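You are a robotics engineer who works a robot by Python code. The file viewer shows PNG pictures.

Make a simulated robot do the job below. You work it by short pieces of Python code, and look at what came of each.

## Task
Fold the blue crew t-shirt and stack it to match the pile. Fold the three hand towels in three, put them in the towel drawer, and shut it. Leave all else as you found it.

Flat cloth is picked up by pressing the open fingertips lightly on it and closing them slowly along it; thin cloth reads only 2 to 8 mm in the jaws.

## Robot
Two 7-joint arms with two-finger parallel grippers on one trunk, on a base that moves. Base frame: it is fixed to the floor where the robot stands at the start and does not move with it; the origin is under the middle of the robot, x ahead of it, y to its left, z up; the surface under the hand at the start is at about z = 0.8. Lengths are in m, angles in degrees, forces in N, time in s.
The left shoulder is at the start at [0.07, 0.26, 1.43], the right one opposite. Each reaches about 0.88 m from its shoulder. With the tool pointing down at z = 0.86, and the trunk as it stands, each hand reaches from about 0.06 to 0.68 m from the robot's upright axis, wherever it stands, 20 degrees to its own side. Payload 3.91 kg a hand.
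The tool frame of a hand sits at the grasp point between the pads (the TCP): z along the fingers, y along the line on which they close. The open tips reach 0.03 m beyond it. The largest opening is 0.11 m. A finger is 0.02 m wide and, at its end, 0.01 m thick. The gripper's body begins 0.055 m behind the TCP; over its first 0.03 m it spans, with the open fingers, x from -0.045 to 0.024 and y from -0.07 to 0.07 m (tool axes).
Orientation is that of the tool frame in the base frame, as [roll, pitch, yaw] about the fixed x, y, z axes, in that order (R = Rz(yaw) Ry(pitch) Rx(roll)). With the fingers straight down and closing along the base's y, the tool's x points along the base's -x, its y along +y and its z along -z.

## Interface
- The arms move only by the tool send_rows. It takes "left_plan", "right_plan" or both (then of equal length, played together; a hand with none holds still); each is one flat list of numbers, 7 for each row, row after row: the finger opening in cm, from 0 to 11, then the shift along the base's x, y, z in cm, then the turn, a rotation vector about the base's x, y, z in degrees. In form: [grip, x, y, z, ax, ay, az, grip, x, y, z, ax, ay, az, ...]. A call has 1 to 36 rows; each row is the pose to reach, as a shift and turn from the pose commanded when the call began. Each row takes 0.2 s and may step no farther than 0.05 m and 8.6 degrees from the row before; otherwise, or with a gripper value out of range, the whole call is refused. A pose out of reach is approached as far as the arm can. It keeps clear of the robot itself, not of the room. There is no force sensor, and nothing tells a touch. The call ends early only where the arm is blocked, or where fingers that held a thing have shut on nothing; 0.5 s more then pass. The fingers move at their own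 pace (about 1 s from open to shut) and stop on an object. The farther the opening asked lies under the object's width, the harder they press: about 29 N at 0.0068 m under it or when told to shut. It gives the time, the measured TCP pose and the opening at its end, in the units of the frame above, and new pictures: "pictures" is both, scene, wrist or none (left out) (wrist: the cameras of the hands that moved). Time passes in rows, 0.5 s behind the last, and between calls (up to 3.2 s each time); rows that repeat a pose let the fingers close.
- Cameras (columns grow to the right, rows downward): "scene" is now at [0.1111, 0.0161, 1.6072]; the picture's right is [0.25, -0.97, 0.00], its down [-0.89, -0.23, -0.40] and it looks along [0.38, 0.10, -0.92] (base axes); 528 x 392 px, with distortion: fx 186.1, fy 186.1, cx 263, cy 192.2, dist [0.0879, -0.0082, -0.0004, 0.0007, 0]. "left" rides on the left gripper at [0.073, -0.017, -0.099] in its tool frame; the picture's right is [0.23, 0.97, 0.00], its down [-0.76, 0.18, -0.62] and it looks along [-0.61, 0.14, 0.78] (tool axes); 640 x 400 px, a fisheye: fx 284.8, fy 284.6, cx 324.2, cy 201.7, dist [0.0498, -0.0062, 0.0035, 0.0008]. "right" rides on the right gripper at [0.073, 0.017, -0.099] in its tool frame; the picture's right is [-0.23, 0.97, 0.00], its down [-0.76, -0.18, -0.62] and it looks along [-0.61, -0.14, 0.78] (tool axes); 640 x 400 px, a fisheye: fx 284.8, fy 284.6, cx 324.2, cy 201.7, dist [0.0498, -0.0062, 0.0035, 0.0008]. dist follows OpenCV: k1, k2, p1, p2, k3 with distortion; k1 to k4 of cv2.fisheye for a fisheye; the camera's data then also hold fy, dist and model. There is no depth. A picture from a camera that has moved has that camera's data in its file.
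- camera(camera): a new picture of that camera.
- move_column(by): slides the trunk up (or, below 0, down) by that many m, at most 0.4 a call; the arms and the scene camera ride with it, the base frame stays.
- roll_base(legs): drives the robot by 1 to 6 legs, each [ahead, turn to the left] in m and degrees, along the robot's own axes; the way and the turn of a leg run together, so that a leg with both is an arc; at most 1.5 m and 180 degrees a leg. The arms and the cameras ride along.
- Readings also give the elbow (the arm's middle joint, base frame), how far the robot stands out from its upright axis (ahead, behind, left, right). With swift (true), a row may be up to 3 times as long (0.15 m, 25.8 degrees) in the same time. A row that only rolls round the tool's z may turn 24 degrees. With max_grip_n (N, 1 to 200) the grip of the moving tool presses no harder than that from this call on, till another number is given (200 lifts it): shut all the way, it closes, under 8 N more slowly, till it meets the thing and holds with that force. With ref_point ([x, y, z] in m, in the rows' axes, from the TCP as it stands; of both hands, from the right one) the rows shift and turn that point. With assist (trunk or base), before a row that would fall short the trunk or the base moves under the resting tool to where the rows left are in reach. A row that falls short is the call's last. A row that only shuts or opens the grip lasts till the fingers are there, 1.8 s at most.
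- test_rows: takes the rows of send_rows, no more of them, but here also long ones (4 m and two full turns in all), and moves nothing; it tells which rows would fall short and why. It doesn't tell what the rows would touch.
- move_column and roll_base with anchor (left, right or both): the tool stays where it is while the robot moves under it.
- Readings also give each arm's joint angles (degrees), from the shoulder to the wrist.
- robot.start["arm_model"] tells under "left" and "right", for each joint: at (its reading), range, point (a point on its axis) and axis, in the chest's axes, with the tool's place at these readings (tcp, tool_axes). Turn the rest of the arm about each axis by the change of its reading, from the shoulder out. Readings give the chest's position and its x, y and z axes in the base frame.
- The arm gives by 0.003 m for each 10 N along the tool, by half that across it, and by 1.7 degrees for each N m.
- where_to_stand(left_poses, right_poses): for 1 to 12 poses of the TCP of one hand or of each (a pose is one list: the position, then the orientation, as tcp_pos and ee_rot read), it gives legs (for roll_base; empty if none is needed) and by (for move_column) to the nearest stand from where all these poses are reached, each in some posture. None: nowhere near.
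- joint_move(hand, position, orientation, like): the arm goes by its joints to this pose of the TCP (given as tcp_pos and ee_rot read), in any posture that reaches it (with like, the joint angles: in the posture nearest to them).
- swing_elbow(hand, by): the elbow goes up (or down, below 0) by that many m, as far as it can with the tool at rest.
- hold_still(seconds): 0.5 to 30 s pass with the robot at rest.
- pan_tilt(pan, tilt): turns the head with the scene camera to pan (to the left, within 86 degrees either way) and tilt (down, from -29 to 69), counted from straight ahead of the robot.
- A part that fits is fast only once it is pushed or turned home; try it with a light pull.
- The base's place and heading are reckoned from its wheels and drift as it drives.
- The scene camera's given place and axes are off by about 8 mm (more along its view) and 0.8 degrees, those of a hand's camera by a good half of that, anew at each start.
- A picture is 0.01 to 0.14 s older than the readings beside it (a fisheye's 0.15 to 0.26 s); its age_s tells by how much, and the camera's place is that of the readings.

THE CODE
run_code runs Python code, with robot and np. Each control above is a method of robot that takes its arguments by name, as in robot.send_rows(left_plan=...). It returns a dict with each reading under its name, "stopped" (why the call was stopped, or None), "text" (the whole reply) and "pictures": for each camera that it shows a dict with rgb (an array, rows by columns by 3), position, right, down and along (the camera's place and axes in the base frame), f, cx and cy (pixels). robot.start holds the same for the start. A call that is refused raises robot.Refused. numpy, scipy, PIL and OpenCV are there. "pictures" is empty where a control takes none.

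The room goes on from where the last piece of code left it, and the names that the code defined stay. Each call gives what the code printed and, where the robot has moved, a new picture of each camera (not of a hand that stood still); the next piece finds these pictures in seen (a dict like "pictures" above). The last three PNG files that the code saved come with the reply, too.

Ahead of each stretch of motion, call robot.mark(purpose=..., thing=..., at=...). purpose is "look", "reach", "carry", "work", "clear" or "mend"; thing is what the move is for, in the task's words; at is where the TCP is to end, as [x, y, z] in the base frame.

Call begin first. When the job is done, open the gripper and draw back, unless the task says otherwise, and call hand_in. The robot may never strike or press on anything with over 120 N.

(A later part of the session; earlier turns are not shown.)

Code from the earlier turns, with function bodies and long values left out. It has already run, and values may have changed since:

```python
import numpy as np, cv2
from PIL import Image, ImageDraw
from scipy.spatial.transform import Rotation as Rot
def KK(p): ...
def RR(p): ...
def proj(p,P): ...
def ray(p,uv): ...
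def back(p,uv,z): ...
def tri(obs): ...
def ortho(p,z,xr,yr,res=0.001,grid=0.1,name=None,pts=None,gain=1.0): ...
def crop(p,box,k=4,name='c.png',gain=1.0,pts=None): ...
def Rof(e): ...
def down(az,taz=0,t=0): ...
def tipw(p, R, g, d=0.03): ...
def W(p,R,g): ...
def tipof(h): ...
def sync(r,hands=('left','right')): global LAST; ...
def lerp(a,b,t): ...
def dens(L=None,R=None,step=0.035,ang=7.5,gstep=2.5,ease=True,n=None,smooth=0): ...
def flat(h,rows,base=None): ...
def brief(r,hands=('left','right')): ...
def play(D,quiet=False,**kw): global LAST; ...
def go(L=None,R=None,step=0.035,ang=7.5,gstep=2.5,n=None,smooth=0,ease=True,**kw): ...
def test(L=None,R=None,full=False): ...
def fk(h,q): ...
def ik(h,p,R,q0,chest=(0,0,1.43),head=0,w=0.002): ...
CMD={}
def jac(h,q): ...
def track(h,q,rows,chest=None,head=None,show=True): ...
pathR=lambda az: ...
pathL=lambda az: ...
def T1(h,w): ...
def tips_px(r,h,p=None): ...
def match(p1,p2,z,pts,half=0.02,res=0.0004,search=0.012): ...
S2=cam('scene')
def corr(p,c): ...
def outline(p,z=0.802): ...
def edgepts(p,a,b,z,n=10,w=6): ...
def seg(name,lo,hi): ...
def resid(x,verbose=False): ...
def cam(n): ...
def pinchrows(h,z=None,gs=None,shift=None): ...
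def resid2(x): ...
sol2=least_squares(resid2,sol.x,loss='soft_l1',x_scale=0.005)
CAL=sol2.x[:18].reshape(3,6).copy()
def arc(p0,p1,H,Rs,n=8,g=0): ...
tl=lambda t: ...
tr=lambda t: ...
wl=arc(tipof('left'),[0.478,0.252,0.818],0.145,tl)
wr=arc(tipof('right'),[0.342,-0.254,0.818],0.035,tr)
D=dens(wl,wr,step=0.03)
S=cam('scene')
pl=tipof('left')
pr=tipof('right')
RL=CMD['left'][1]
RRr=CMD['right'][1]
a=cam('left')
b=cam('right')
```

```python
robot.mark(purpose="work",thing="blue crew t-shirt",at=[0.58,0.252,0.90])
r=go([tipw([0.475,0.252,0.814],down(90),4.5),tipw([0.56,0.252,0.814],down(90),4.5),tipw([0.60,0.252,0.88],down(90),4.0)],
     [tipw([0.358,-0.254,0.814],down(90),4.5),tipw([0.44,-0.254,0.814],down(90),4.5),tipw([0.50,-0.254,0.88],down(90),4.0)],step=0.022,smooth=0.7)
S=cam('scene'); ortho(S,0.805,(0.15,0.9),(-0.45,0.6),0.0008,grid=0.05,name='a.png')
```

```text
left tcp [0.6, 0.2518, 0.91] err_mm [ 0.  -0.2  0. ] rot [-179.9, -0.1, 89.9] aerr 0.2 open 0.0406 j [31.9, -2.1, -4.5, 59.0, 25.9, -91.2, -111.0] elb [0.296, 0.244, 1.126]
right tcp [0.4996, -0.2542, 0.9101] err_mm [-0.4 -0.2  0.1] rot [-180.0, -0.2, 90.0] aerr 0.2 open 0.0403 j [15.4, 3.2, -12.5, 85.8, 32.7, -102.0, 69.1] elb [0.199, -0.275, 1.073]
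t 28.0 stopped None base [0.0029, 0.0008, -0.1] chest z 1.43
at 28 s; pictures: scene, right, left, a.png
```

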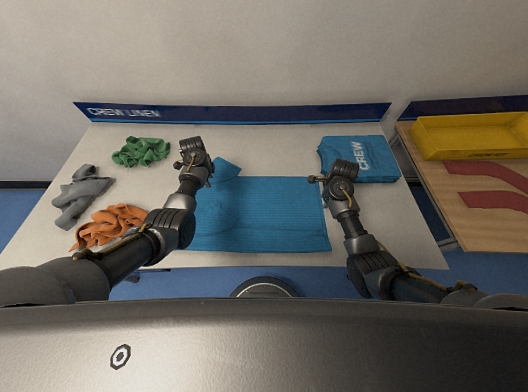

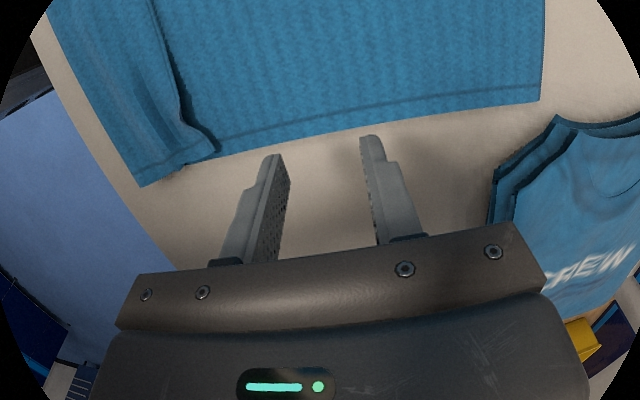

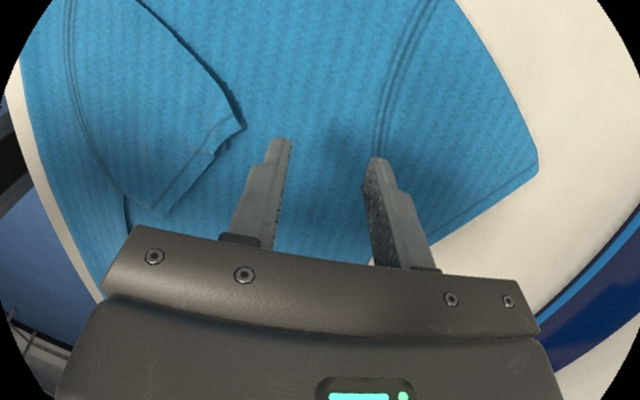

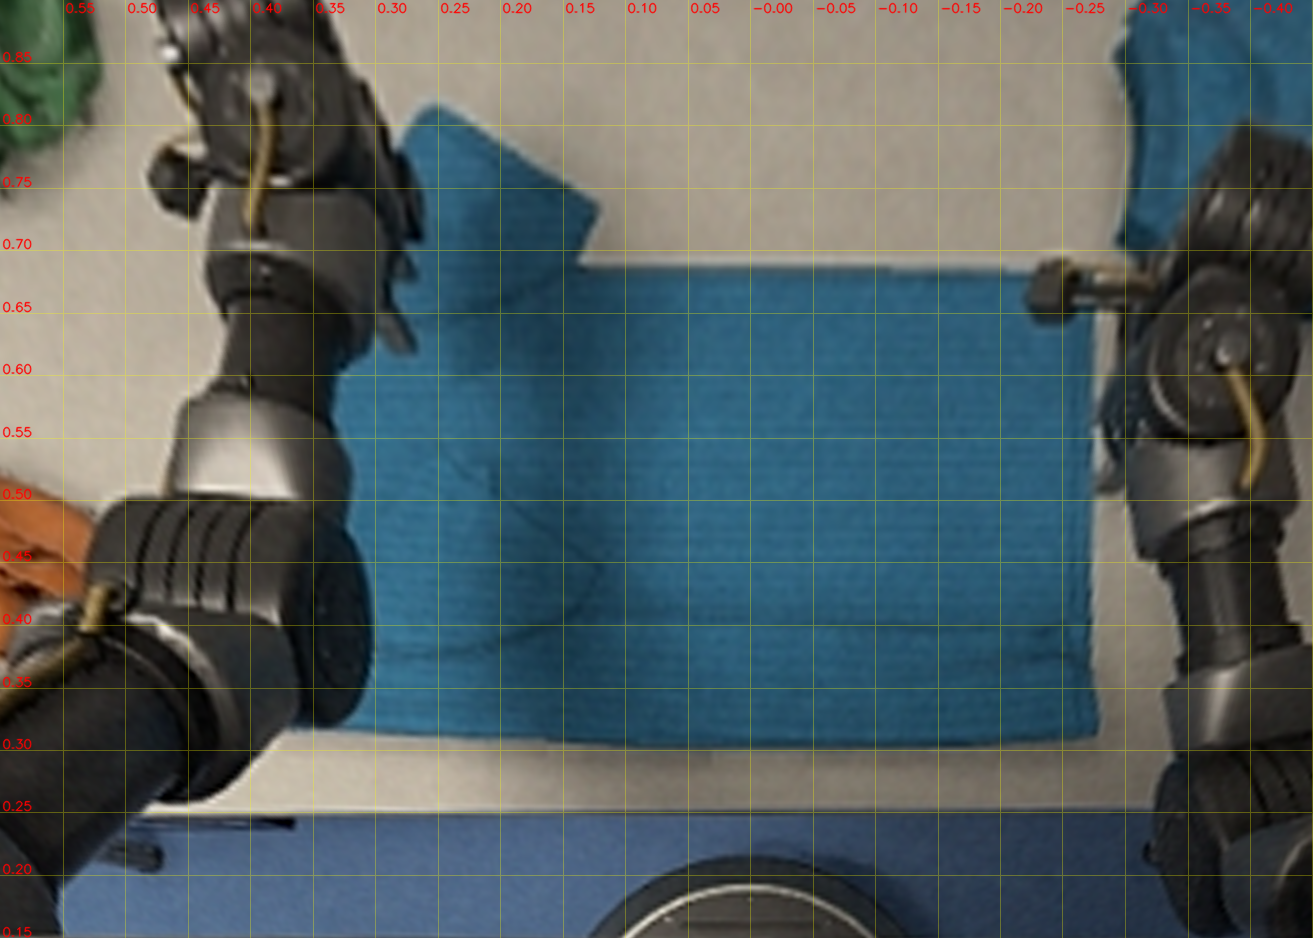

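```python
robot.mark(purpose="reach",thing="blue crew t-shirt",at=[0.77,0.252,0.91])
r=robot.roll_base(legs=[[0.17,0]]); sync(r); brief(r); print(r['stands out'])
S=cam('scene'); ortho(S,0.802,(0.2,1.15),(-0.8,1.1),0.0013,name='a.png')
a=cam('left'); b=cam('right')
ortho(a,0.802,(0.5,0.9),(0.0,0.4),0.0005,grid=0.05,name='b.png')
ortho(b,0.802,(0.4,0.9),(-0.45,-0.1),0.0005,grid=0.05,name='c.png')
```

```text
left tcp [0.7665, 0.2529, 0.9105] err_mm [0. 0. 0.] rot [180.0, 0.0, 90.1] aerr 0.0 open 0.0406 j [31.9, -2.2, -4.5, 59.0, 25.9, -91.1, -111.0] elb [0.463, 0.244, 1.126]
right tcp [0.6677, -0.2533, 0.9105] err_mm [0. 0. 0.] rot [179.9, -0.2, 90.1] aerr 0.0 open 0.0403 j [15.4, 3.1, -12.4, 85.8, 32.7, -102.0, 69.1] elb [0.368, -0.274, 1.074]
t 30.2 stopped None base [0.1699, 0.0005, 0.2] chest z 1.4301
[0.66, 0.28, 0.35, 0.33]
at 30 s; pictures: scene, right, left, a.png, b.png, c.png
```

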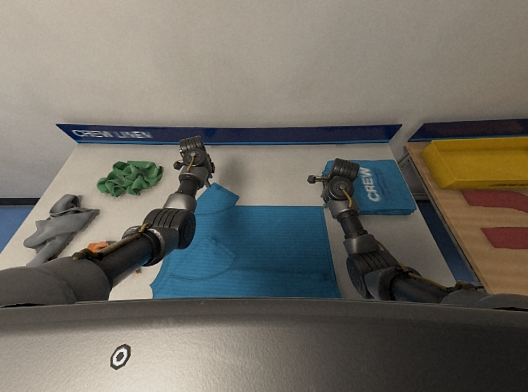

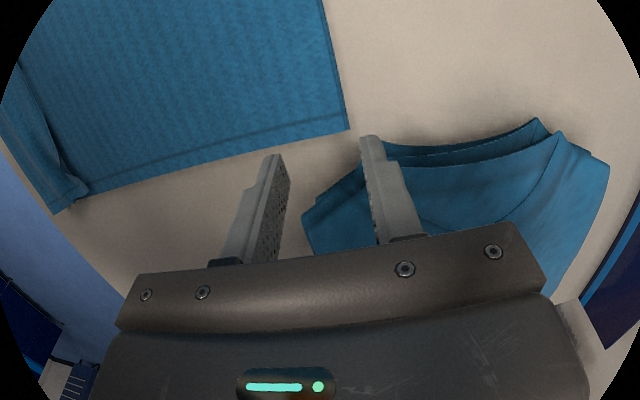

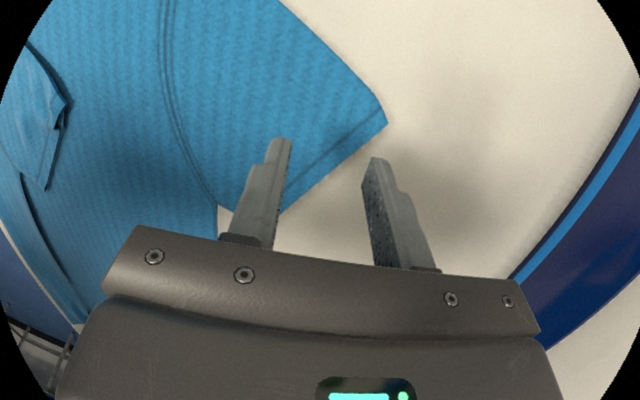

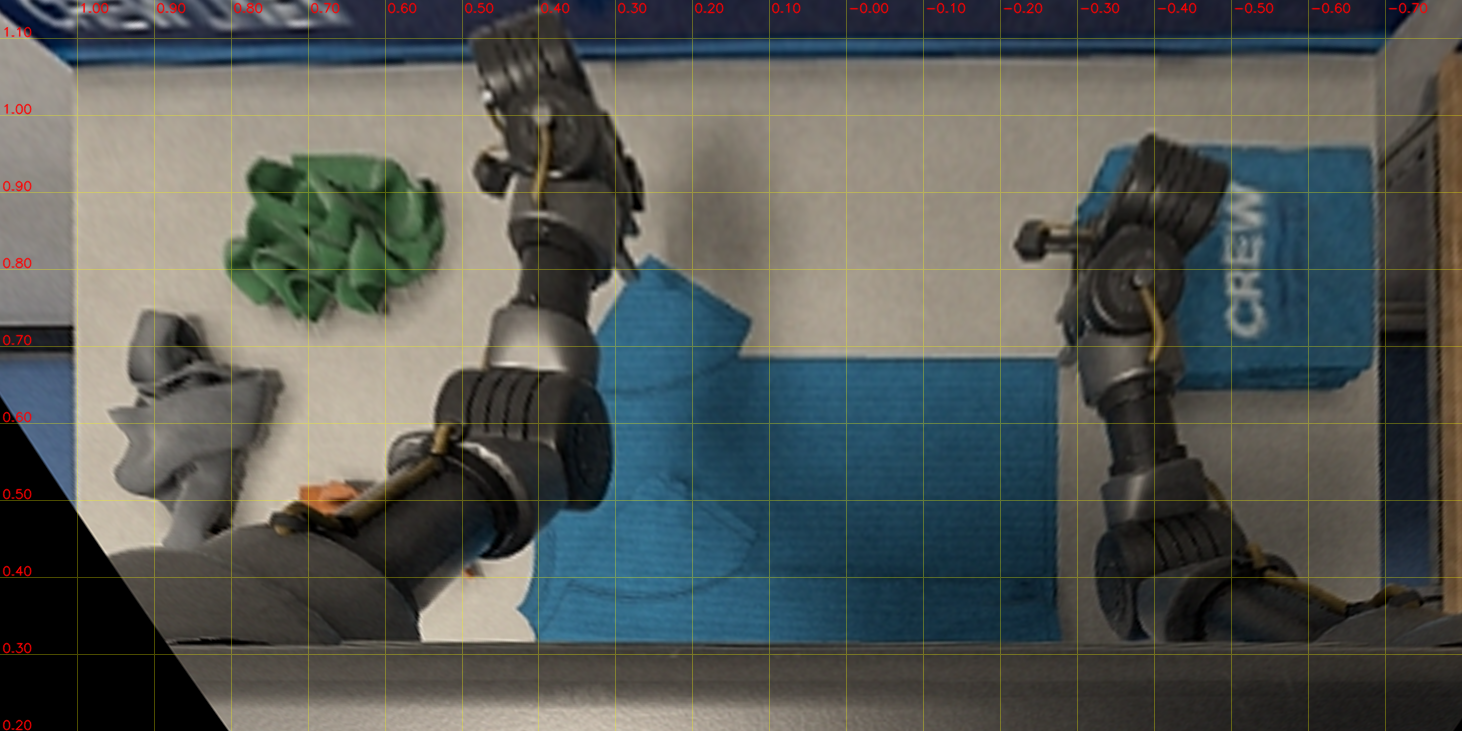

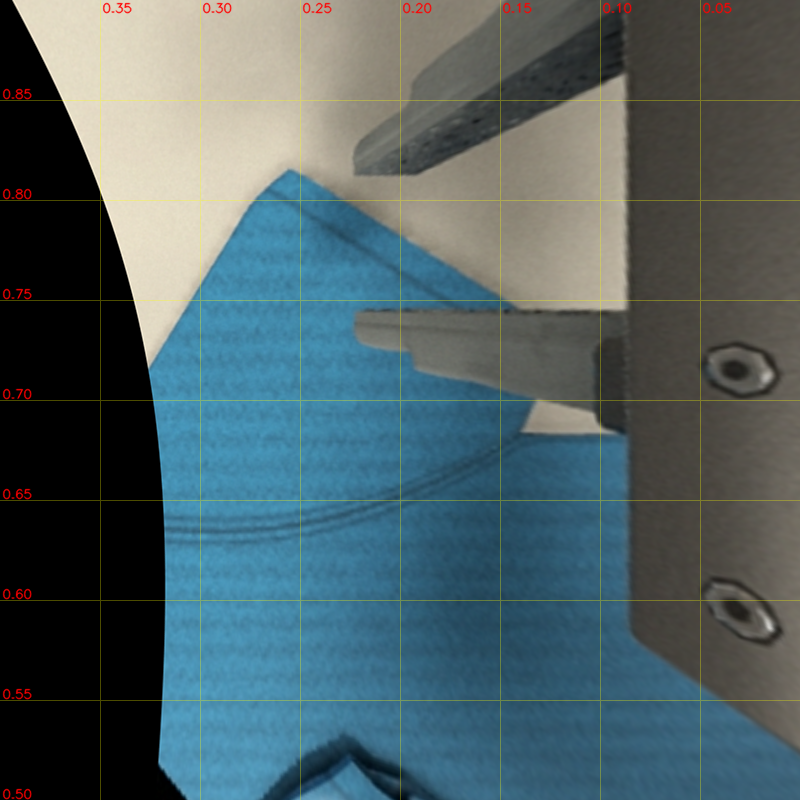

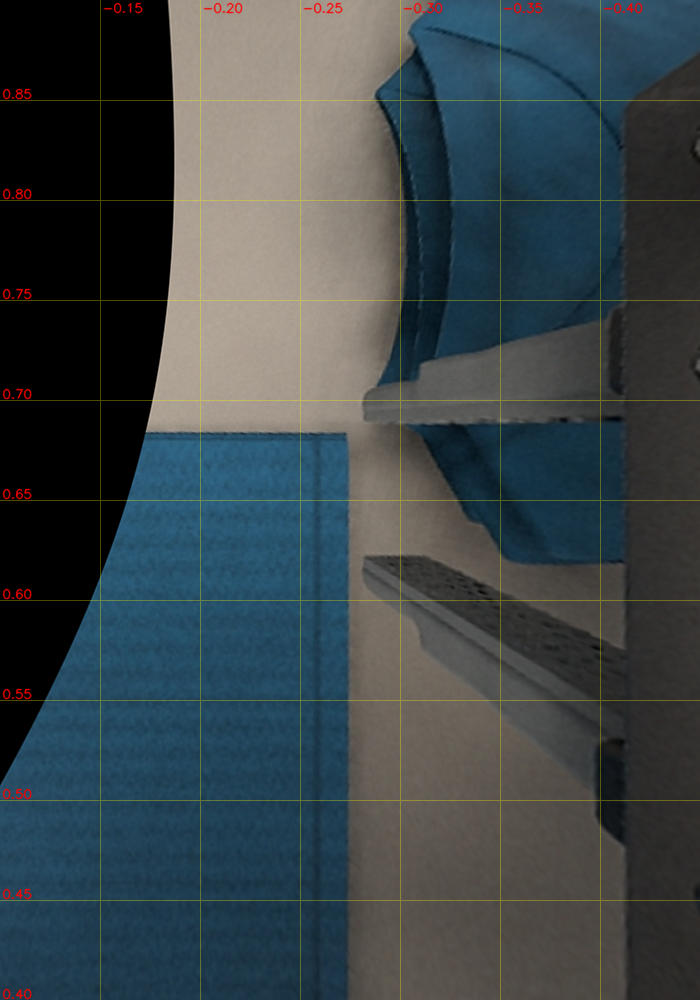

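```python
gl=[tipw([0.787,0.253,0.83],down(90),3.6),tipw([0.787,0.253,0.80],down(90),3.6)]
gr=[tipw([0.657,-0.252,0.83],down(90),3.6),tipw([0.657,-0.252,0.80],down(90),3.6)]
tl=lambda t:down(90,0,np.interp(t,[0,0.2,0.6,1],[0,3,25,38]))
tr=lambda t:down(90,0,np.interp(t,[0,0.2,1],[0,0,38]))
fl=arc([0.771,0.253,0.806],[0.437,0.253,0.826],0.135,tl); fr=arc([0.641,-0.252,0.806],[0.541,-0.252,0.822],0.036,tr)
test(gl+fl+[tipw([0.33,0.253,0.82],down(90,0,5),4)],gr+fr+[tipw([0.45,-0.253,0.82],down(90,0,5),4)]);
```

```text
every row is in reach
at 30 s; pictures: scene
```

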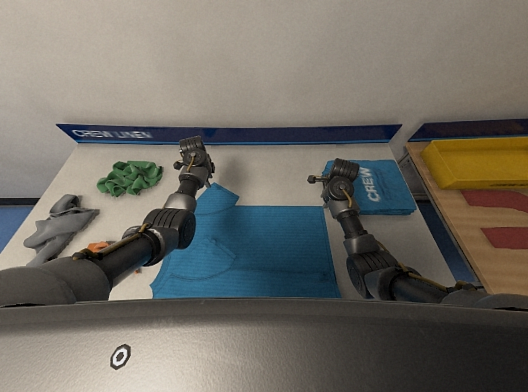

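```python
def cat(*Ds): return {h:sum((list(D[h]) for D in Ds),[]) for h in Ds[0]}
class At:
    # plan on from the end of earlier rows
    def __init__(s,D): s.D=D
    def __enter__(s):
        s.old=dict(CMD)
        for h,v in s.D.items(): CMD[h]=v[-1]
    def __exit__(s,*a): CMD.update(s.old)
robot.mark(purpose="reach",thing="blue crew t-shirt",at=list(gl[-1][0]))
D1=dens(gl,gr,step=0.02)
r=play(D1)
robot.mark(purpose="work",thing="blue crew t-shirt",at=[0.765,0.253,0.855])
D2={h:pinchrows(h,shift=[-0.016,0,0])[1:] for h in CMD}
for h,z in (('left',0.024),('right',0.014)):
    p,R,g=D2[h][-1]; D2[h]+=[(p+[0,0,z*0.4],R,0),(p+[-0.003,0,z],R,0)]
r=play(D2)
```

```text
left tcp [0.7889, 0.2526, 0.8324] err_mm [ 1.9 -0.4  2.4] rot [180.0, 0.2, 90.0] aerr 0.2 open 0.0341 j [45.0, -2.9, 5.1, 19.3, 12.4, -63.6, -102.9] elb [0.527, 0.244, 1.1851]
right tcp [0.6574, -0.2515, 0.8323] err_mm [0.4 0.5 2.3] rot [180.0, -0.2, 90.2] aerr 0.3 open 0.0352 j [13.9, -3.0, -3.6, 72.7, 30.0, -86.3, 64.3] elb [0.359, -0.238, 1.071]
t 32.9 stopped None base [0.1699, 0.0005, 0.2] chest z 1.4301
left tcp [0.7692, 0.2531, 0.8539] err_mm [ 1.2  0.1 -0.1] rot [-179.8, 0.2, 90.1] aerr 0.3 open 0.0037 j [34.4, -3.8, 1.8, 44.3, 19.7, -78.2, -108.8] elb [0.476, 0.237, 1.136]
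right tcp [0.6388, -0.2517, 0.8438] err_mm [ 0.8  0.3 -0.2] rot [-179.8, -0.2, 90.2] aerr 0.3 open 0.0048 j [10.6, -1.3, -6.8, 79.6, 32.1, -90.5, 64.8] elb [0.338, -0.248, 1.064]
t 35.4 stopped None base [0.1699, 0.0005, 0.2] chest z 1.43
at 35 s; pictures: scene, right, left
```

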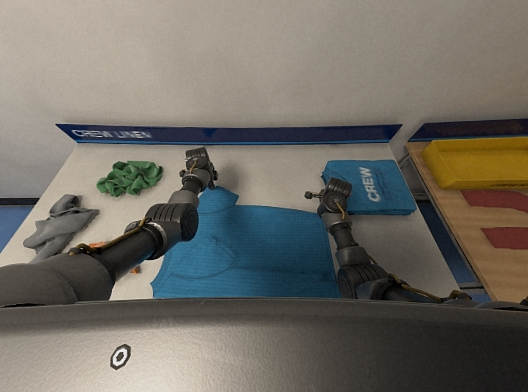

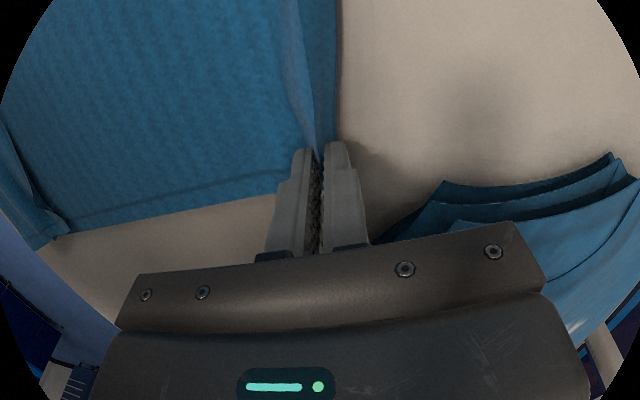

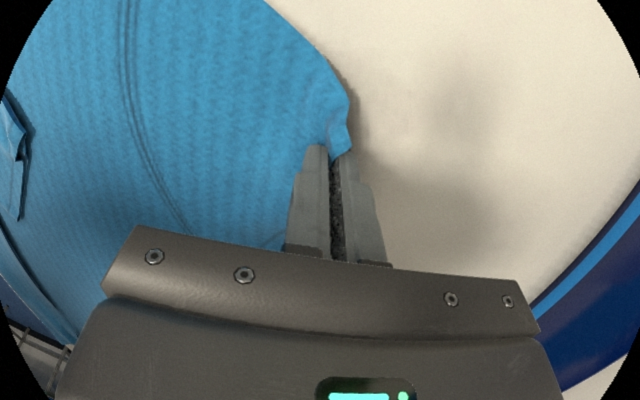

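```python
robot.mark(purpose="work",thing="blue crew t-shirt",at=list(fl[-1][0]))
fl=arc(tipof('left'),[0.437,0.253,0.826],0.128,tl); fr=arc(tipof('right'),[0.541,-0.252,0.822],0.032,tr)
r=go(fl,fr,step=0.03)
S=cam('scene'); ortho(S,0.805,(0.25,0.9),(-0.45,0.6),0.0008,grid=0.05,name='a.png')
```

```text
left tcp [0.4191, 0.2531, 0.8492] err_mm [ 0.6  0.1 -0.4] rot [142.2, -0.1, 90.1] aerr 0.2 open 0.0035 j [-33.1, 24.2, -32.6, 112.4, 29.9, -37.3, -76.2] elb [0.066, 0.399, 1.121]
right tcp [0.5234, -0.2516, 0.8453] err_mm [ 0.9  0.4 -0.3] rot [142.1, -0.1, 89.9] aerr 0.2 open 0.0045 j [-25.2, -3.7, 2.2, 106.2, -0.3, -43.0, 86.2] elb [0.106, -0.238, 1.075]
t 39.9 stopped None base [0.1699, 0.0005, 0.2] chest z 1.4297
at 40 s; pictures: scene, right, left, a.png
```

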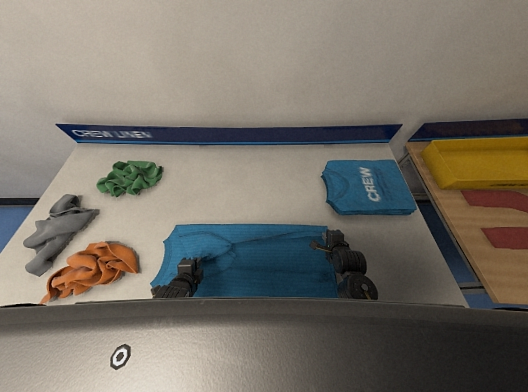

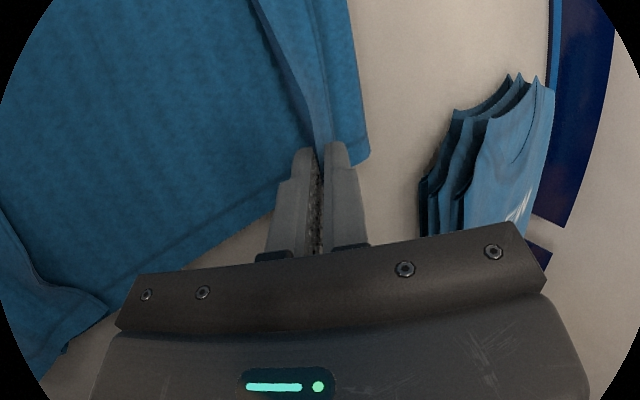

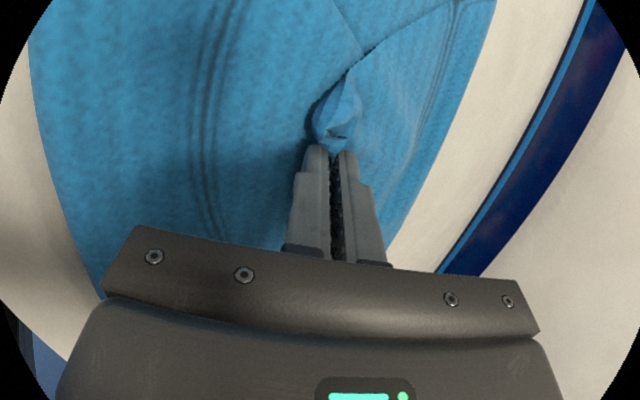

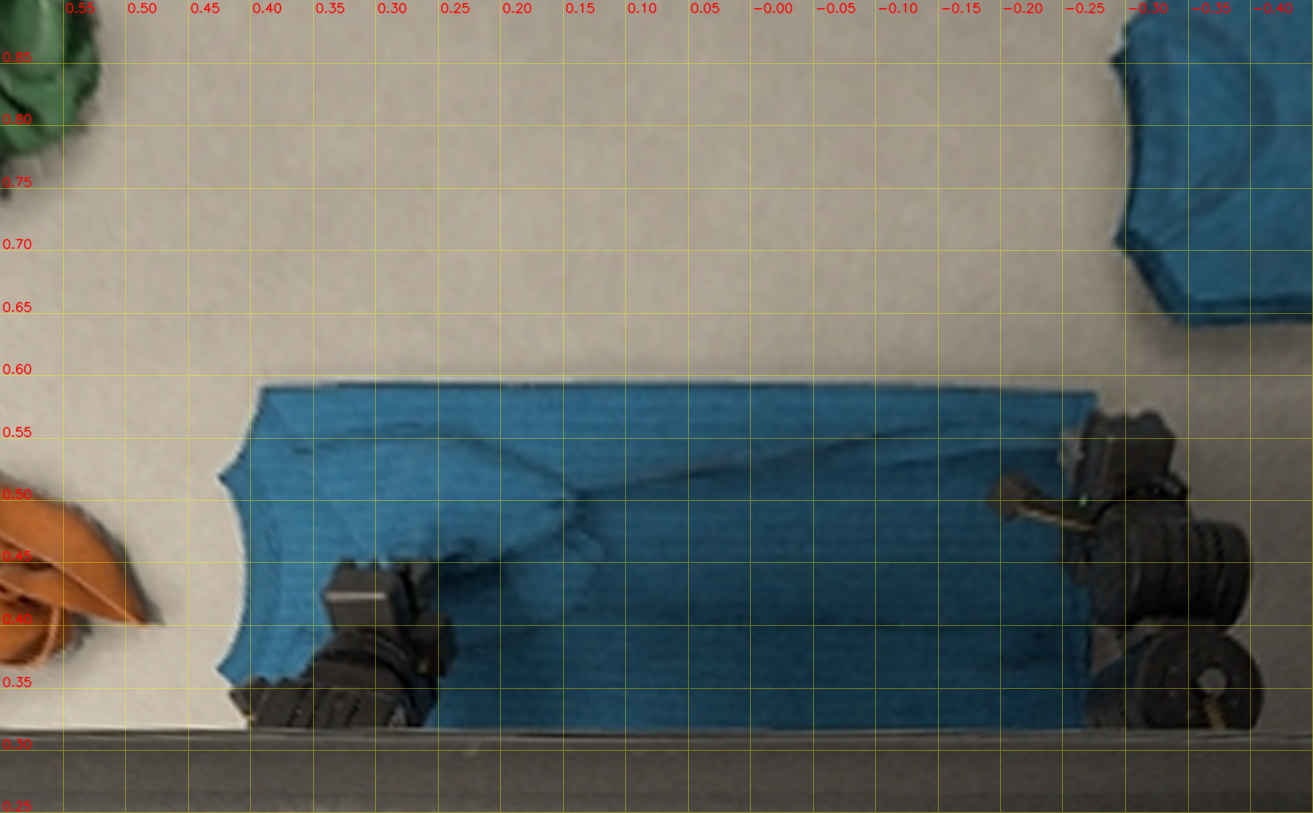

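```python
robot.mark(purpose="clear",thing="blue crew t-shirt",at=[0.33,0.253,0.90])
wl=[tipw([0.420,0.253,0.826],down(90,0,38),0),tipw([0.420,0.253,0.827],down(90,0,33),3.2),tipw([0.405,0.253,0.821],down(90,0,8),4.5),tipw([0.335,0.253,0.819],down(90,0,3),4.5),tipw([0.33,0.25,0.90],down(90,0,10),4.0)]
wr=[tipw([0.528,-0.252,0.822],down(90,0,38),0),tipw([0.527,-0.252,0.823],down(90,0,33),3.2),tipw([0.515,-0.252,0.817],down(90,0,8),4.5),tipw([0.445,-0.252,0.817],down(90,0,3),4.5),tipw([0.42,-0.25,0.88],down(90,0,0),4.0)]
test(wl,wr)
r=go(wl,wr,step=0.02,gstep=1.2)
S=cam('scene'); ortho(S,0.805,(0.25,0.9),(-0.45,0.6),0.0008,grid=0.05,name='a.png')
b=cam('right'); ortho(b,0.805,(0.25,0.7),(-0.4,-0.1),0.0005,grid=0.05,name='b.png',gain=1.3)
```

```text
every row is in reach
left tcp [0.3248, 0.25, 0.9292] err_mm [ 0.   0.  -0.3] rot [169.9, 0.0, 90.1] aerr 0.1 open 0.039 j [-45.7, 2.0, 3.6, 136.8, -25.1, -80.2, -65.7] elb [-0.012, 0.275, 1.143]
right tcp [0.4204, -0.2502, 0.91] err_mm [ 0.4 -0.2  0. ] rot [180.0, 0.0, 89.8] aerr 0.2 open 0.039 j [-23.6, 7.1, -10.3, 125.2, 11.8, -100.9, 91.0] elb [0.116, -0.302, 1.073]
t 43.8 stopped None base [0.1699, 0.0005, 0.2] chest z 1.4295
at 44 s; pictures: scene, right, left, a.png, b.png
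```

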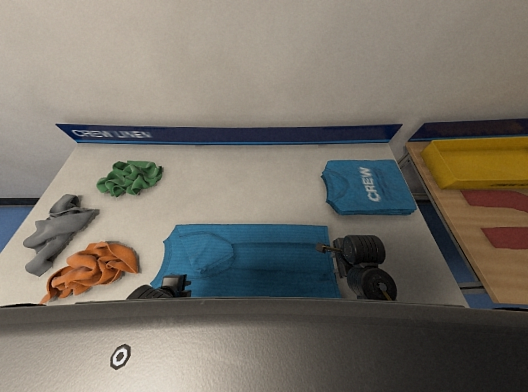

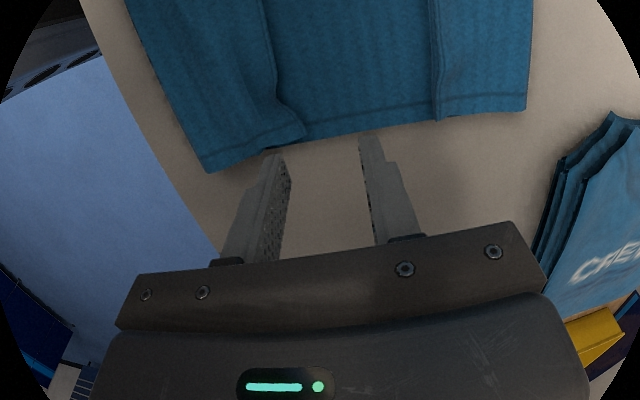

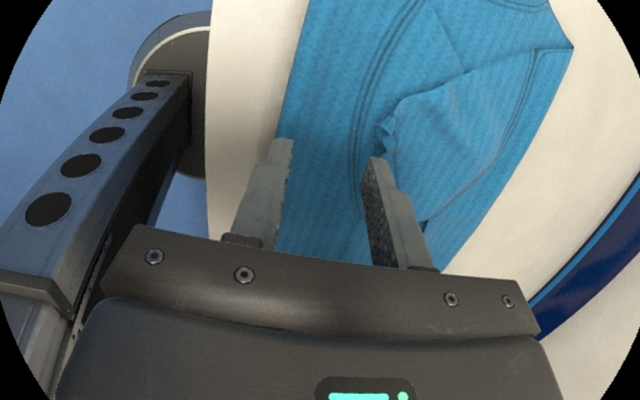

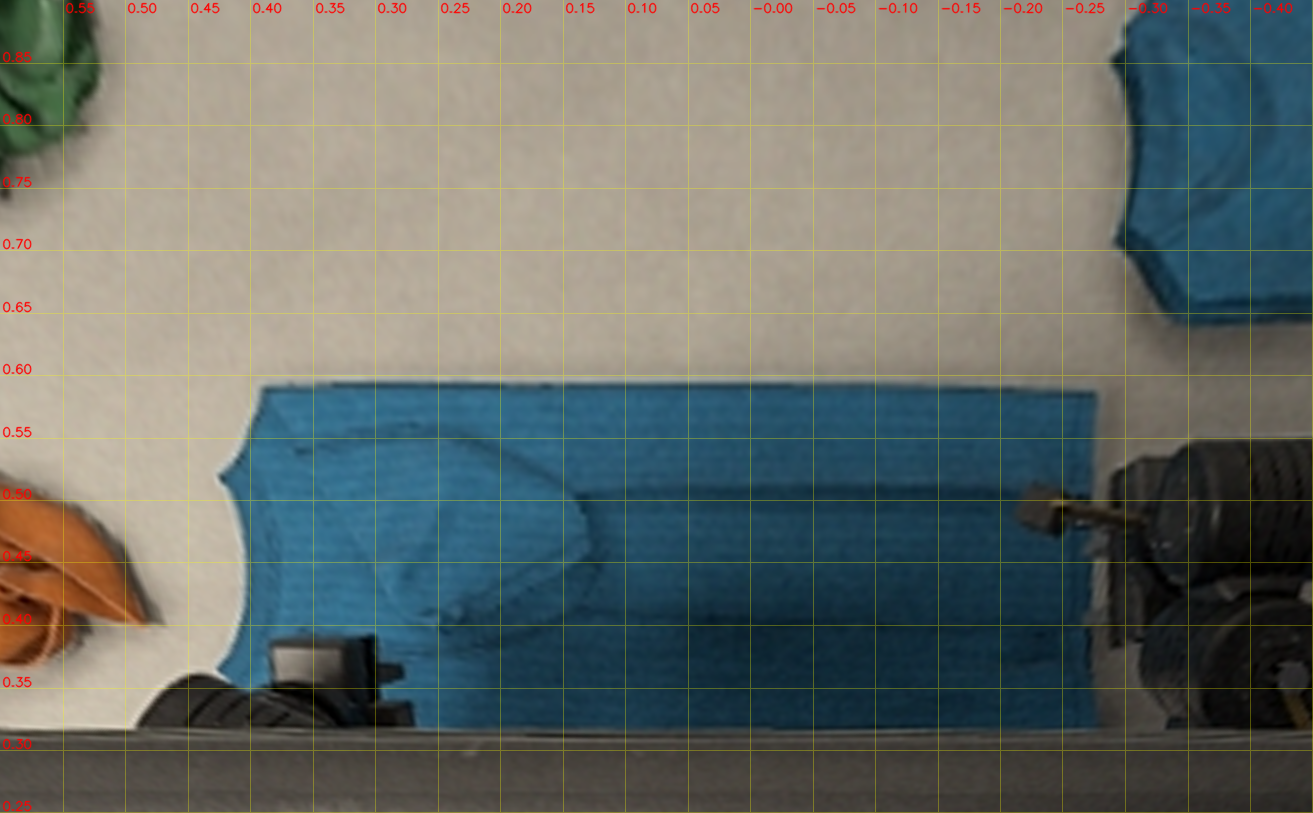

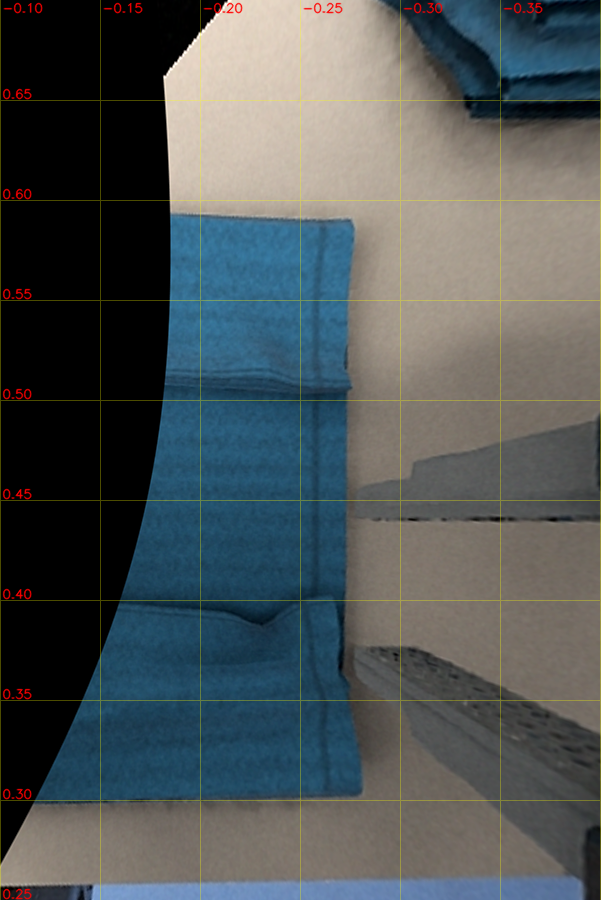

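```python
S3=cam('scene'); S2c=corr(S2,CAL[0])
for z in (0.84,0.85,0.86,0.87):
    m=match(S2c,S3,z,[(0.72,-0.49),(0.78,-0.49),(0.84,-0.49)],half=0.04,res=0.001,search=0.02)
    print(z,[(round(s,2),np.round(d,4).tolist()) for s,_,_,_,d in m])
m=match(S2c,S3,0.802,[(0.64,-0.34),(0.86,-0.29)],half=0.03,res=0.001,search=0.02); print('table',[(round(s,2),np.round(d,4).tolist()) for s,_,_,_,d in m])
ortho(S3,0.855,(0.55,1.0),(-0.75,-0.2),0.0005,grid=0.05,name='a.png',gain=1.3)
crop(cam('right'),(500,80,640,330),5,'b.png',gain=1.6)
def hypo(st,w):
    # st=(x,y,heading,dz of trunk): world waypoints -> same relative pose for the robot as it stands now
    bx,by,bh=LAST['robot x, y, heading']; A=Rot.from_euler('z',bh-st[2],degrees=True); dz=LAST['chest position'][2]-(1.43+st[3])
    return [(A.apply(p-np.array([st[0],st[1],0]))+np.array([bx,by,dz]),A*R,g) for p,R,g in w]
def htest(st,L=None,R=None,pre=None):
    a={}; m=max(len(w) for w in (L,R) if w)
    for h,w in (('left',L),('right',R)):
        if w:
            w=hypo(st,list(w)+[w[-1]]*(m-len(w)))
            a[h+'_plan']=flat(h,w)
    return robot.test_rows(**a)['text']
def halfpath(x,yend,tiltx,tend,H=0.36):
    y0=-0.245; yf=yend-0.31
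    def R_(tx,ty): return Rot.from_rotvec([np.radians(ty),0,0])*down(180,0,tx)
    return [tipw([x,y0,0.88],R_(tiltx[0],0),4),tipw([x,y0,0.803],R_(tiltx[0],0),4),tipw([x,y0-0.03,0.9],R_(tiltx[0],0),0),tipw([x,yf-0.06,0.8+H],R_(tiltx[1],0),0),tipw([x,yf,1.08],R_(tiltx[1],0),0),tipw([x,yf+0.15,0.97],R_(tiltx[2],-tend/2),0),tipw([x,yend-0.025,0.83],R_(tiltx[0],-tend),0),tipw([x,yend+0.05,0.83],R_(tiltx[0],0),4)]
for st in ((0.08,0.0,-25,0),(0.0,0.0,-25,0),(0.0,0.05,-35,0),(0.05,0.0,-15,0)):
    for yend in (0.0,0.08):
        print(st,yend,htest(st,halfpath(0.575,yend,(5,35,20),20),halfpath(0.32,yend,(15,50,35),20)))
```

```text
0.84 [(0.97, [-0.004100000020116568, 0.0013000000035390258]), (0.95, [-0.003700000001117587, 0.0015999999595806003]), (0.92, [-0.003800000064074993, 0.0017000000225380063])]
0.85 [(0.98, [-0.0020000000949949026, 0.0012000000569969416]), (0.94, [-0.0013000000035390258, 0.0015999999595806003]), (0.94, [-0.0017000000225380063, 0.00139999995008111])]
0.86 [(0.96, [9.999999747378752e-05, 0.0013000000035390258]), (0.93, [0.0010000000474974513, 0.0017999999690800905]), (0.94, [0.00039999998989515007, 0.0017999999690800905])]
0.87 [(0.94, [0.0027000000700354576, 0.0015999999595806003]), (0.91, [0.0031999999191612005, 0.0017999999690800905]), (0.93, [0.0026000000070780516, 0.002199999988079071])]
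table [(0.53, [-0.0038999998942017555, 0.0007999999797903001]), (0.91, [-0.006000000052154064, 0.00139999995008111])]
(0.08, 0.0, -25, 0) 0.0 left hand would fall short: row 2, 4, 5, 6, 7, 8 (row 2: the arm would meet the robot's body; short by 0.007 m and 0.0 degrees; another posture of the arm reaches the last pose; with assist the robot looks for a place from which the rows are in reach)
right hand would fall short: row 4, 5, 6, 7, 8 (row 4: joint 4 at its end (1 is at the shoulder); short by 0.133 m and 20.0 degrees; the last pose is in reach with the trunk moved by -0.7 m; with assist the robot looks for a place from which the rows are in reach)
(0.08, 0.0, -25, 0) 0.08 left hand would fall short: row 2, 4, 5, 6, 7, 8 (row 2: the arm would meet the robot's body; short by 0.007 m and 0.0 degrees; another posture of the arm reaches the last pose; with assist the robot looks for a place from which the rows are in reach)
right hand would fall short: row 4, 5, 6, 7, 8 (row 4: joint 4 at its end (1 is at the shoulder); short by 0.13 m and 22.0 degrees; no clear posture reaches the last pose from here; it does with the tool turned by [26.0, 12.0, 8.0] degrees about the base axes; with assist the robot looks for a place from which the rows are in reach)
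(0.0, 0.0, -25, 0) 0.0 left hand would fall short: row 2, 3, 4 (row 2: the arm is stretched; short by 0.055 m and 0.0 degrees; another posture of the arm reaches the last pose; with assist the robot looks for a place from which the rows are in reach)
right hand would fall short: row 4, 5, 7, 8 (row 4: joint 4 at its end (1 is at the shoulder); short by 0.042 m and 5.0 degrees; the last pose is in reach with the trunk moved by -0.65 m; with assist the robot looks for a place from which the rows are in reach)
(0.0, 0.0, -25, 0) 0.08 left hand would fall short: row 2, 3, 7 (row 2: the arm is stretched; short by 0.055 m and 0.0 degrees; another posture of the arm reaches the last pose; with assist the robot looks for a place from which the rows are in reach)
right hand would fall short: row 4, 5, 7, 8 (row 4: joint 4 at its end (1 is at the shoulder); short by 0.059 m and 9.0 degrees; no clear posture reaches the last pose from here; with assist the robot looks for a place from which the rows are in reach)
(0.0, 0.05, -35, 0) 0.0 left hand would fall short: row 2, 3 (row 2: the arm is stretched; short by 0.041 m and 0.0 degrees; another posture of the arm reaches the last pose; with assist the robot looks for a place from which the rows are in reach)
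right hand would fall short: row 6, 7, 8 (row 6: joint 5, 7 at its end (1 is at the shoulder); short by 0.059 m and 7.0 degrees; the last pose is in reach with the trunk moved by -0.65 m; with assist the robot looks for a place from which the rows are in reach)
(0.0, 0.05, -35, 0) 0.08 left hand would fall short: row 2, 3, 7 (row 2: the arm is stretched; short by 0.041 m and 0.0 degrees; another posture of the arm reaches the last pose; with assist the robot looks for a place from which the rows are in reach)
right hand would fall short: row 6, 7 (row 6: the arm can't take that pose from this posture; short by 0.172 m and 20.0 degrees; no clear posture reaches the last pose from here; with assist the robot looks for a place from which the rows are in reach)
(0.05, 0.0, -15, 0) 0.0 left hand would fall short: row 1, 2, 3, 4, 5, 6, 7 (row 1: the arm would meet the robot's body; short by 0.15 m and 29.0 degrees; another posture of the arm reaches the last pose; with assist the robot looks for a place from which the rows are in reach)
right hand would fall short: row 4, 5, 6 (row 4: the arm would meet the robot's body; short by 0.148 m and 22.0 degrees; another posture of the arm reaches the last pose; with assist the robot looks for a place from which the rows are in reach)
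(0.05, 0.0, -15, 0) 0.08 left hand would fall short: row 1, 2, 3, 4, 7 (row 1: the arm would meet the robot's body; short by 0.15 m and 29.0 degrees; another posture of the arm reaches the last pose; with assist the robot looks for a place from which the rows are in reach)
right hand would fall short: row 4, 5, 6, 7, 8 (row 4: joint 4 at its end (1 is at the shoulder); short by 0.141 m and 22.0 degrees; no clear posture reaches the last pose from here; it does with the tool turned by [28.0, 8.0, 8.0] degrees about the base axes; with assist the robot looks for a place from which the rows are in reach)
at 44 s; pictures: scene, a.png, b.png
```

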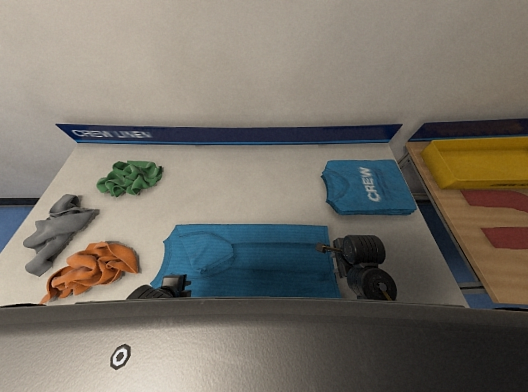

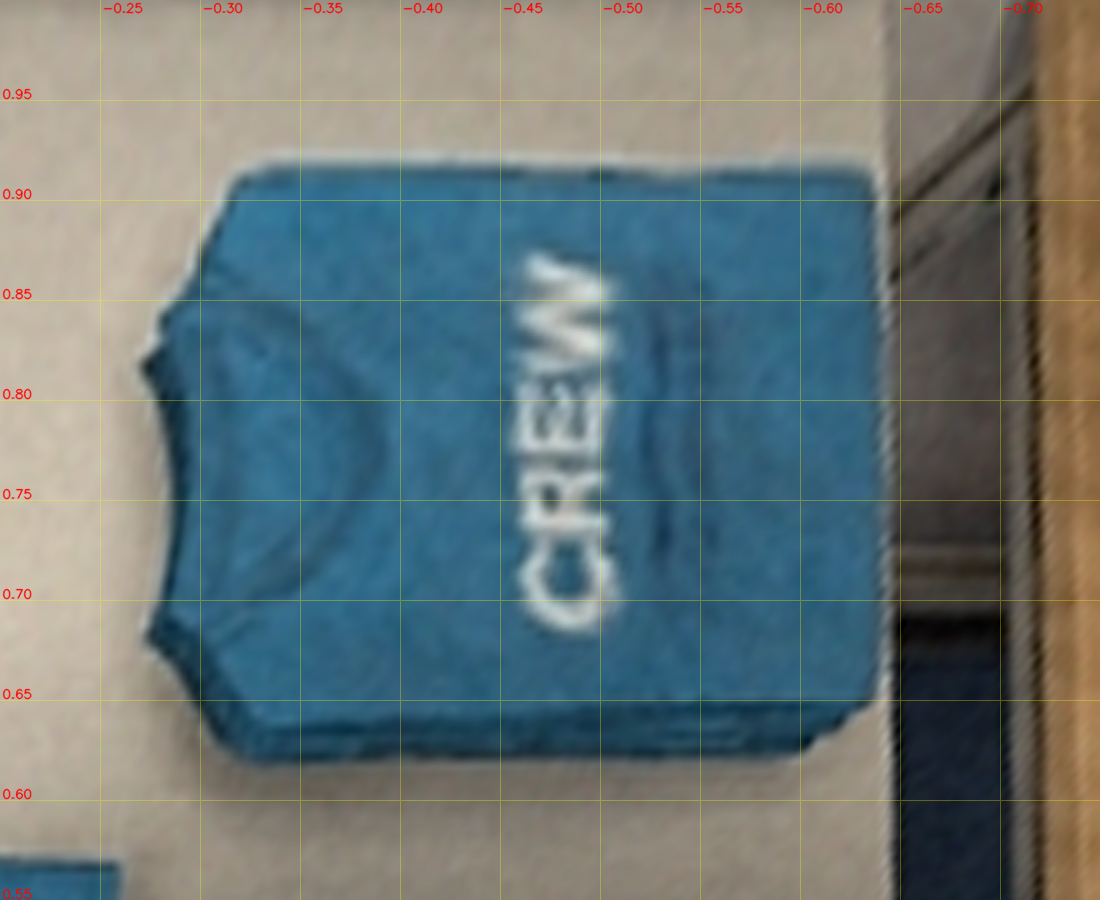

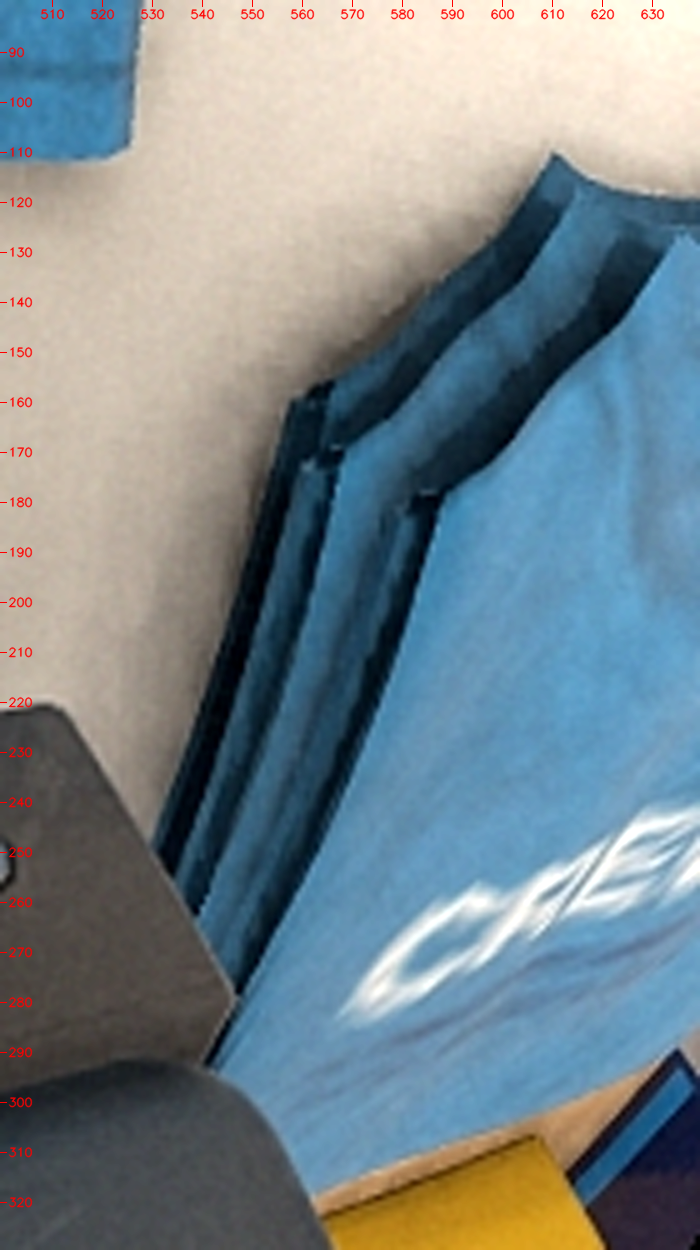

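```python
def R2(tx,ty,az=180): return Rot.from_rotvec([np.radians(ty),0,0])*down(az,0,tx)   # fingers lean to +x by tx, to +y by ty
print(R2(0,20).apply([0,0,1]))
st1=(0.10,0.0,-30,0); st2=(-0.015,0.03,0,0)
def part1(x,tx):
    return [tipw([x,-0.245,0.87],R2(tx[0],0),3.4),tipw([x,-0.245,0.803],R2(tx[0],0),3.4),tipw([x,-0.28,0.85],R2(tx[0],0),0),tipw([x,-0.43,1.02],R2(tx[1],tx[2]),0),tipw([x,-0.30,1.04],R2(tx[1],tx[2]),0),tipw([x,-0.2,1.01],R2(tx[1],tx[2]),0)]
def part2(x,tx):
    return [tipw([x,-0.2,1.01],R2(tx[1],tx[2]),0),tipw([x,-0.08,0.94],R2(tx[0],tx[2]),0),tipw([x,0.03,0.835],R2(tx[0],tx[2]),0),tipw([x,0.10,0.83],R2(tx[0],0),4)]
Lpre=[tipw([0.55,0.0,0.92],down(150),3.4)]
for txl,txr in (((0,20,-15),(0,25,0)),((10,20,-15),(15,30,0))):
    print(htest(st1,Lpre+part1(0.572,txl),[part1(0.322,txr)[0]]+part1(0.322,txr)))
for txl,txr in (((10,20,-15),(20,30,0)),((10,20,-20),(25,35,-10)),((15,25,-20),(30,40,0))):
    print(htest(st2,[tipw([0.5,0.2,0.95],down(170),0)]+part2(0.572,txl),[part2(0.322,txr)[0]]+part2(0.322,txr)))
```

```text
[ 0.      0.342  -0.9397]
left hand would fall short: row 1, 2, 3, 4, 5, 6, 7 (row 1: the arm would meet the robot's body; short by 0.114 m and 44.0 degrees; another posture of the arm reaches the last pose; with assist the robot looks for a place from which the rows are in reach)
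right hand would fall short: row 5, 6, 7 (row 5: the arm would meet the robot's body; short by 0.157 m and 21.0 degrees; another posture of the arm reaches the last pose; with assist the robot looks for a place from which the rows are in reach)
left hand would fall short: row 1, 2, 3, 4, 5, 6, 7 (row 1: the arm would meet the robot's body; short by 0.114 m and 44.0 degrees; another posture of the arm reaches the last pose; with assist the robot looks for a place from which the rows are in reach)
right hand would fall short: row 6, 7 (row 6: the arm would meet the robot's body; short by 0.019 m and 0.0 degrees; another posture of the arm reaches the last pose; with assist the robot looks for a place from which the rows are in reach)
left hand would fall short: row 1, 2, 3, 4, 5 (row 1: the arm would meet the robot's body; short by 0.207 m and 45.0 degrees; another posture of the arm reaches the last pose; with assist the robot looks for a place from which the rows are in reach)
left hand would fall short: row 1, 2, 3, 4, 5 (row 1: the arm would meet the robot's body; short by 0.206 m and 44.0 degrees; another posture of the arm reaches the last pose; with assist the robot looks for a place from which the rows are in reach)
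left hand would fall short: row 1, 2, 3, 4, 5 (row 1: the arm would meet the robot's body; short by 0.206 m and 44.0 degrees; another posture of the arm reaches the last pose; with assist the robot looks for a place from which the rows are in reach)
at 44 s; pictures: scene
```

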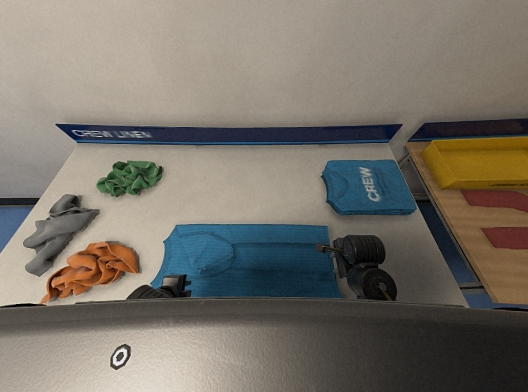

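```python
import re
def simtest(h,w,st=None,every=3):
    w=hypo(st,w) if st else w
    rows=dens(**{h[0].upper():w},step=0.04,ang=8,ease=False)[h]
    idx=np.unique(np.linspace(0,len(rows)-1,min(36,len(rows))).round().astype(int)); rows=[rows[i] for i in idx]
    qs=track(h,LAST[h+'_joint angles'],rows,show=False)
    t=robot.test_rows(**{h+'_plan':flat(h,rows)})['text']; m=re.search(r'\(row (\d+)',t); k=int(m.group(1))-1 if m else None
    print(h,t[:200])
    for i,(q,rw) in enumerate(zip(qs,rows)):
        if i%every==0 or i==len(rows)-1 or (k is not None and abs(i-k)<=1):
            p,R,P=fk(h,q); print('  ',i+1,'*' if i==k else ' ','tcp_rel',p.round(2),'q',q.round(0),'elb',P[3].round(2))
simtest('left',Lpre+part1(0.572,(10,20,-15)),st1)
simtest('right',part1(0.322,(15,30,0)),st1)
```

```text
left left hand would fall short: row 7, 8, 9, 10, 11, 12, 13, 14, 15, 16, 17, 18, 19, 20, 21, 22, 23, 24, 25, 26, 27, 28, 29, 30, 31, 32, 33 (row 7: the arm would meet the robot's body; short by 0.02 m and
   1   tcp_rel [ 0.18  0.25 -0.5 ] q [-42.  -0.   3. 136. -22. -85. -63.] elb [-0.16  0.26 -0.3 ]
   4   tcp_rel [ 0.24  0.24 -0.49] q [-29.  -4.   4. 133. -23. -97. -42.] elb [-0.09  0.24 -0.34]
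   6   tcp_rel [ 0.28  0.24 -0.49] q [ -21.   -5.    3.  129.  -22. -103.  -28.] elb [-0.04  0.23 -0.36]
   7 * tcp_rel [ 0.3   0.24 -0.49] q [ -17.   -5.    3.  127.  -21. -106.  -21.] elb [-0.01  0.23 -0.37]
   8   tcp_rel [ 0.32  0.23 -0.49] q [ -14.   -5.    3.  124.  -19. -108.  -14.] elb [ 0.01  0.23 -0.37]
   10   tcp_rel [ 0.36  0.23 -0.48] q [  -6.   -5.    2.  118.  -16. -111.   -0.] elb [ 0.06  0.23 -0.38]
   13   tcp_rel [ 0.42  0.18 -0.49] q [   3.   -3.   -7.  106.  -13. -108.   26.] elb [ 0.12  0.23 -0.38]
   16   tcp_rel [ 0.48  0.09 -0.51] q [ 15.  -3. -27.  87.  -7. -98.  54.] elb [ 0.19  0.23 -0.36]
   19   tcp_rel [ 0.53  0.02 -0.57] q [ 26.  -9. -38.  60.   1. -82.  67.] elb [ 0.25  0.19 -0.32]
   22   tcp_rel [ 0.55 -0.02 -0.53] q [ 31. -13. -39.  55.   2. -82.  69.] elb [ 0.28  0.15 -0.3 ]
   25   tcp_rel [ 0.59 -0.09 -0.44] q [ 37. -18. -43.  58.   5. -83.  72.] elb [ 0.3   0.12 -0.27]
   28   tcp_rel [ 0.59 -0.1  -0.38] q [ 38. -16. -45.  69.   7. -89.  73.] elb [ 0.31  0.13 -0.27]
   31   tcp_rel [ 0.54  0.   -0.37] q [  28.   -3.  -44.   98.    7. -100.   71.] elb [ 0.26  0.22 -0.32]
   33   tcp_rel [ 0.5   0.07 -0.39] q [  19.    4.  -41.  109.    7. -100.   67.] elb [ 0.22  0.27 -0.35]
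right right hand would fall short: row 27, 28 (row 27: the arm would meet the robot's body; short by 0.004 m and 0.0 degrees; another posture of the arm reaches the last pose; with assist the robot looks fo
   1   tcp_rel [ 0.26 -0.24 -0.52] q [ -23.    8.  -13.  125.    9. -100.   88.] elb [-0.05 -0.31 -0.36]
   4   tcp_rel [ 0.27 -0.21 -0.52] q [-21.  11. -19. 124.   1. -97.  79.] elb [-0.04 -0.32 -0.36]
   7   tcp_rel [ 0.28 -0.18 -0.52] q [-18.  13. -24. 122.  -6. -94.  69.] elb [-0.02 -0.33 -0.36]
   10   tcp_rel [ 0.29 -0.15 -0.53] q [-15.  13. -27. 120. -13. -90.  55.] elb [-0.   -0.33 -0.37]
   13   tcp_rel [ 0.3  -0.13 -0.53] q [-14.  11. -28. 118. -21. -87.  39.] elb [ 0.01 -0.32 -0.37]
   16   tcp_rel [ 0.31 -0.1  -0.56] q [ -9.  14. -34. 110. -26. -79.  32.] elb [ 0.04 -0.33 -0.37]
   19   tcp_rel [ 0.34 -0.15 -0.53] q [-14.  -2.  -3. 115. -48. -83.  21.] elb [ 0.01 -0.25 -0.37]
   22   tcp_rel [ 0.37 -0.22 -0.44] q [-10. -23.  16. 129.   6. -97. -59.] elb [ 0.04 -0.12 -0.35]
   25   tcp_rel [ 0.38 -0.24 -0.38] q [  -5.  -23.   18.  138.   13. -108.  -66.] elb [ 0.07 -0.12 -0.35]
   26   tcp_rel [ 0.36 -0.2  -0.37] q [ -11.  -23.   10.  141.    8. -105.  -56.] elb [ 0.03 -0.12 -0.35]
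   27 * tcp_rel [ 0.34 -0.17 -0.37] q [ -17.  -23.    3.  144.   -1. -102.  -44.] elb [-0.   -0.11 -0.34]
   28   tcp_rel [ 0.32 -0.13 -0.37] q [-23. -23.  -1. 144. -14. -97. -29.] elb [-0.04 -0.11 -0.33]
   30   tcp_rel [ 0.28 -0.07 -0.39] q [-26. -21.  -4. 141. -63. -91.  22.] elb [-0.06 -0.12 -0.33]
at 44 s; pictures: scene
```

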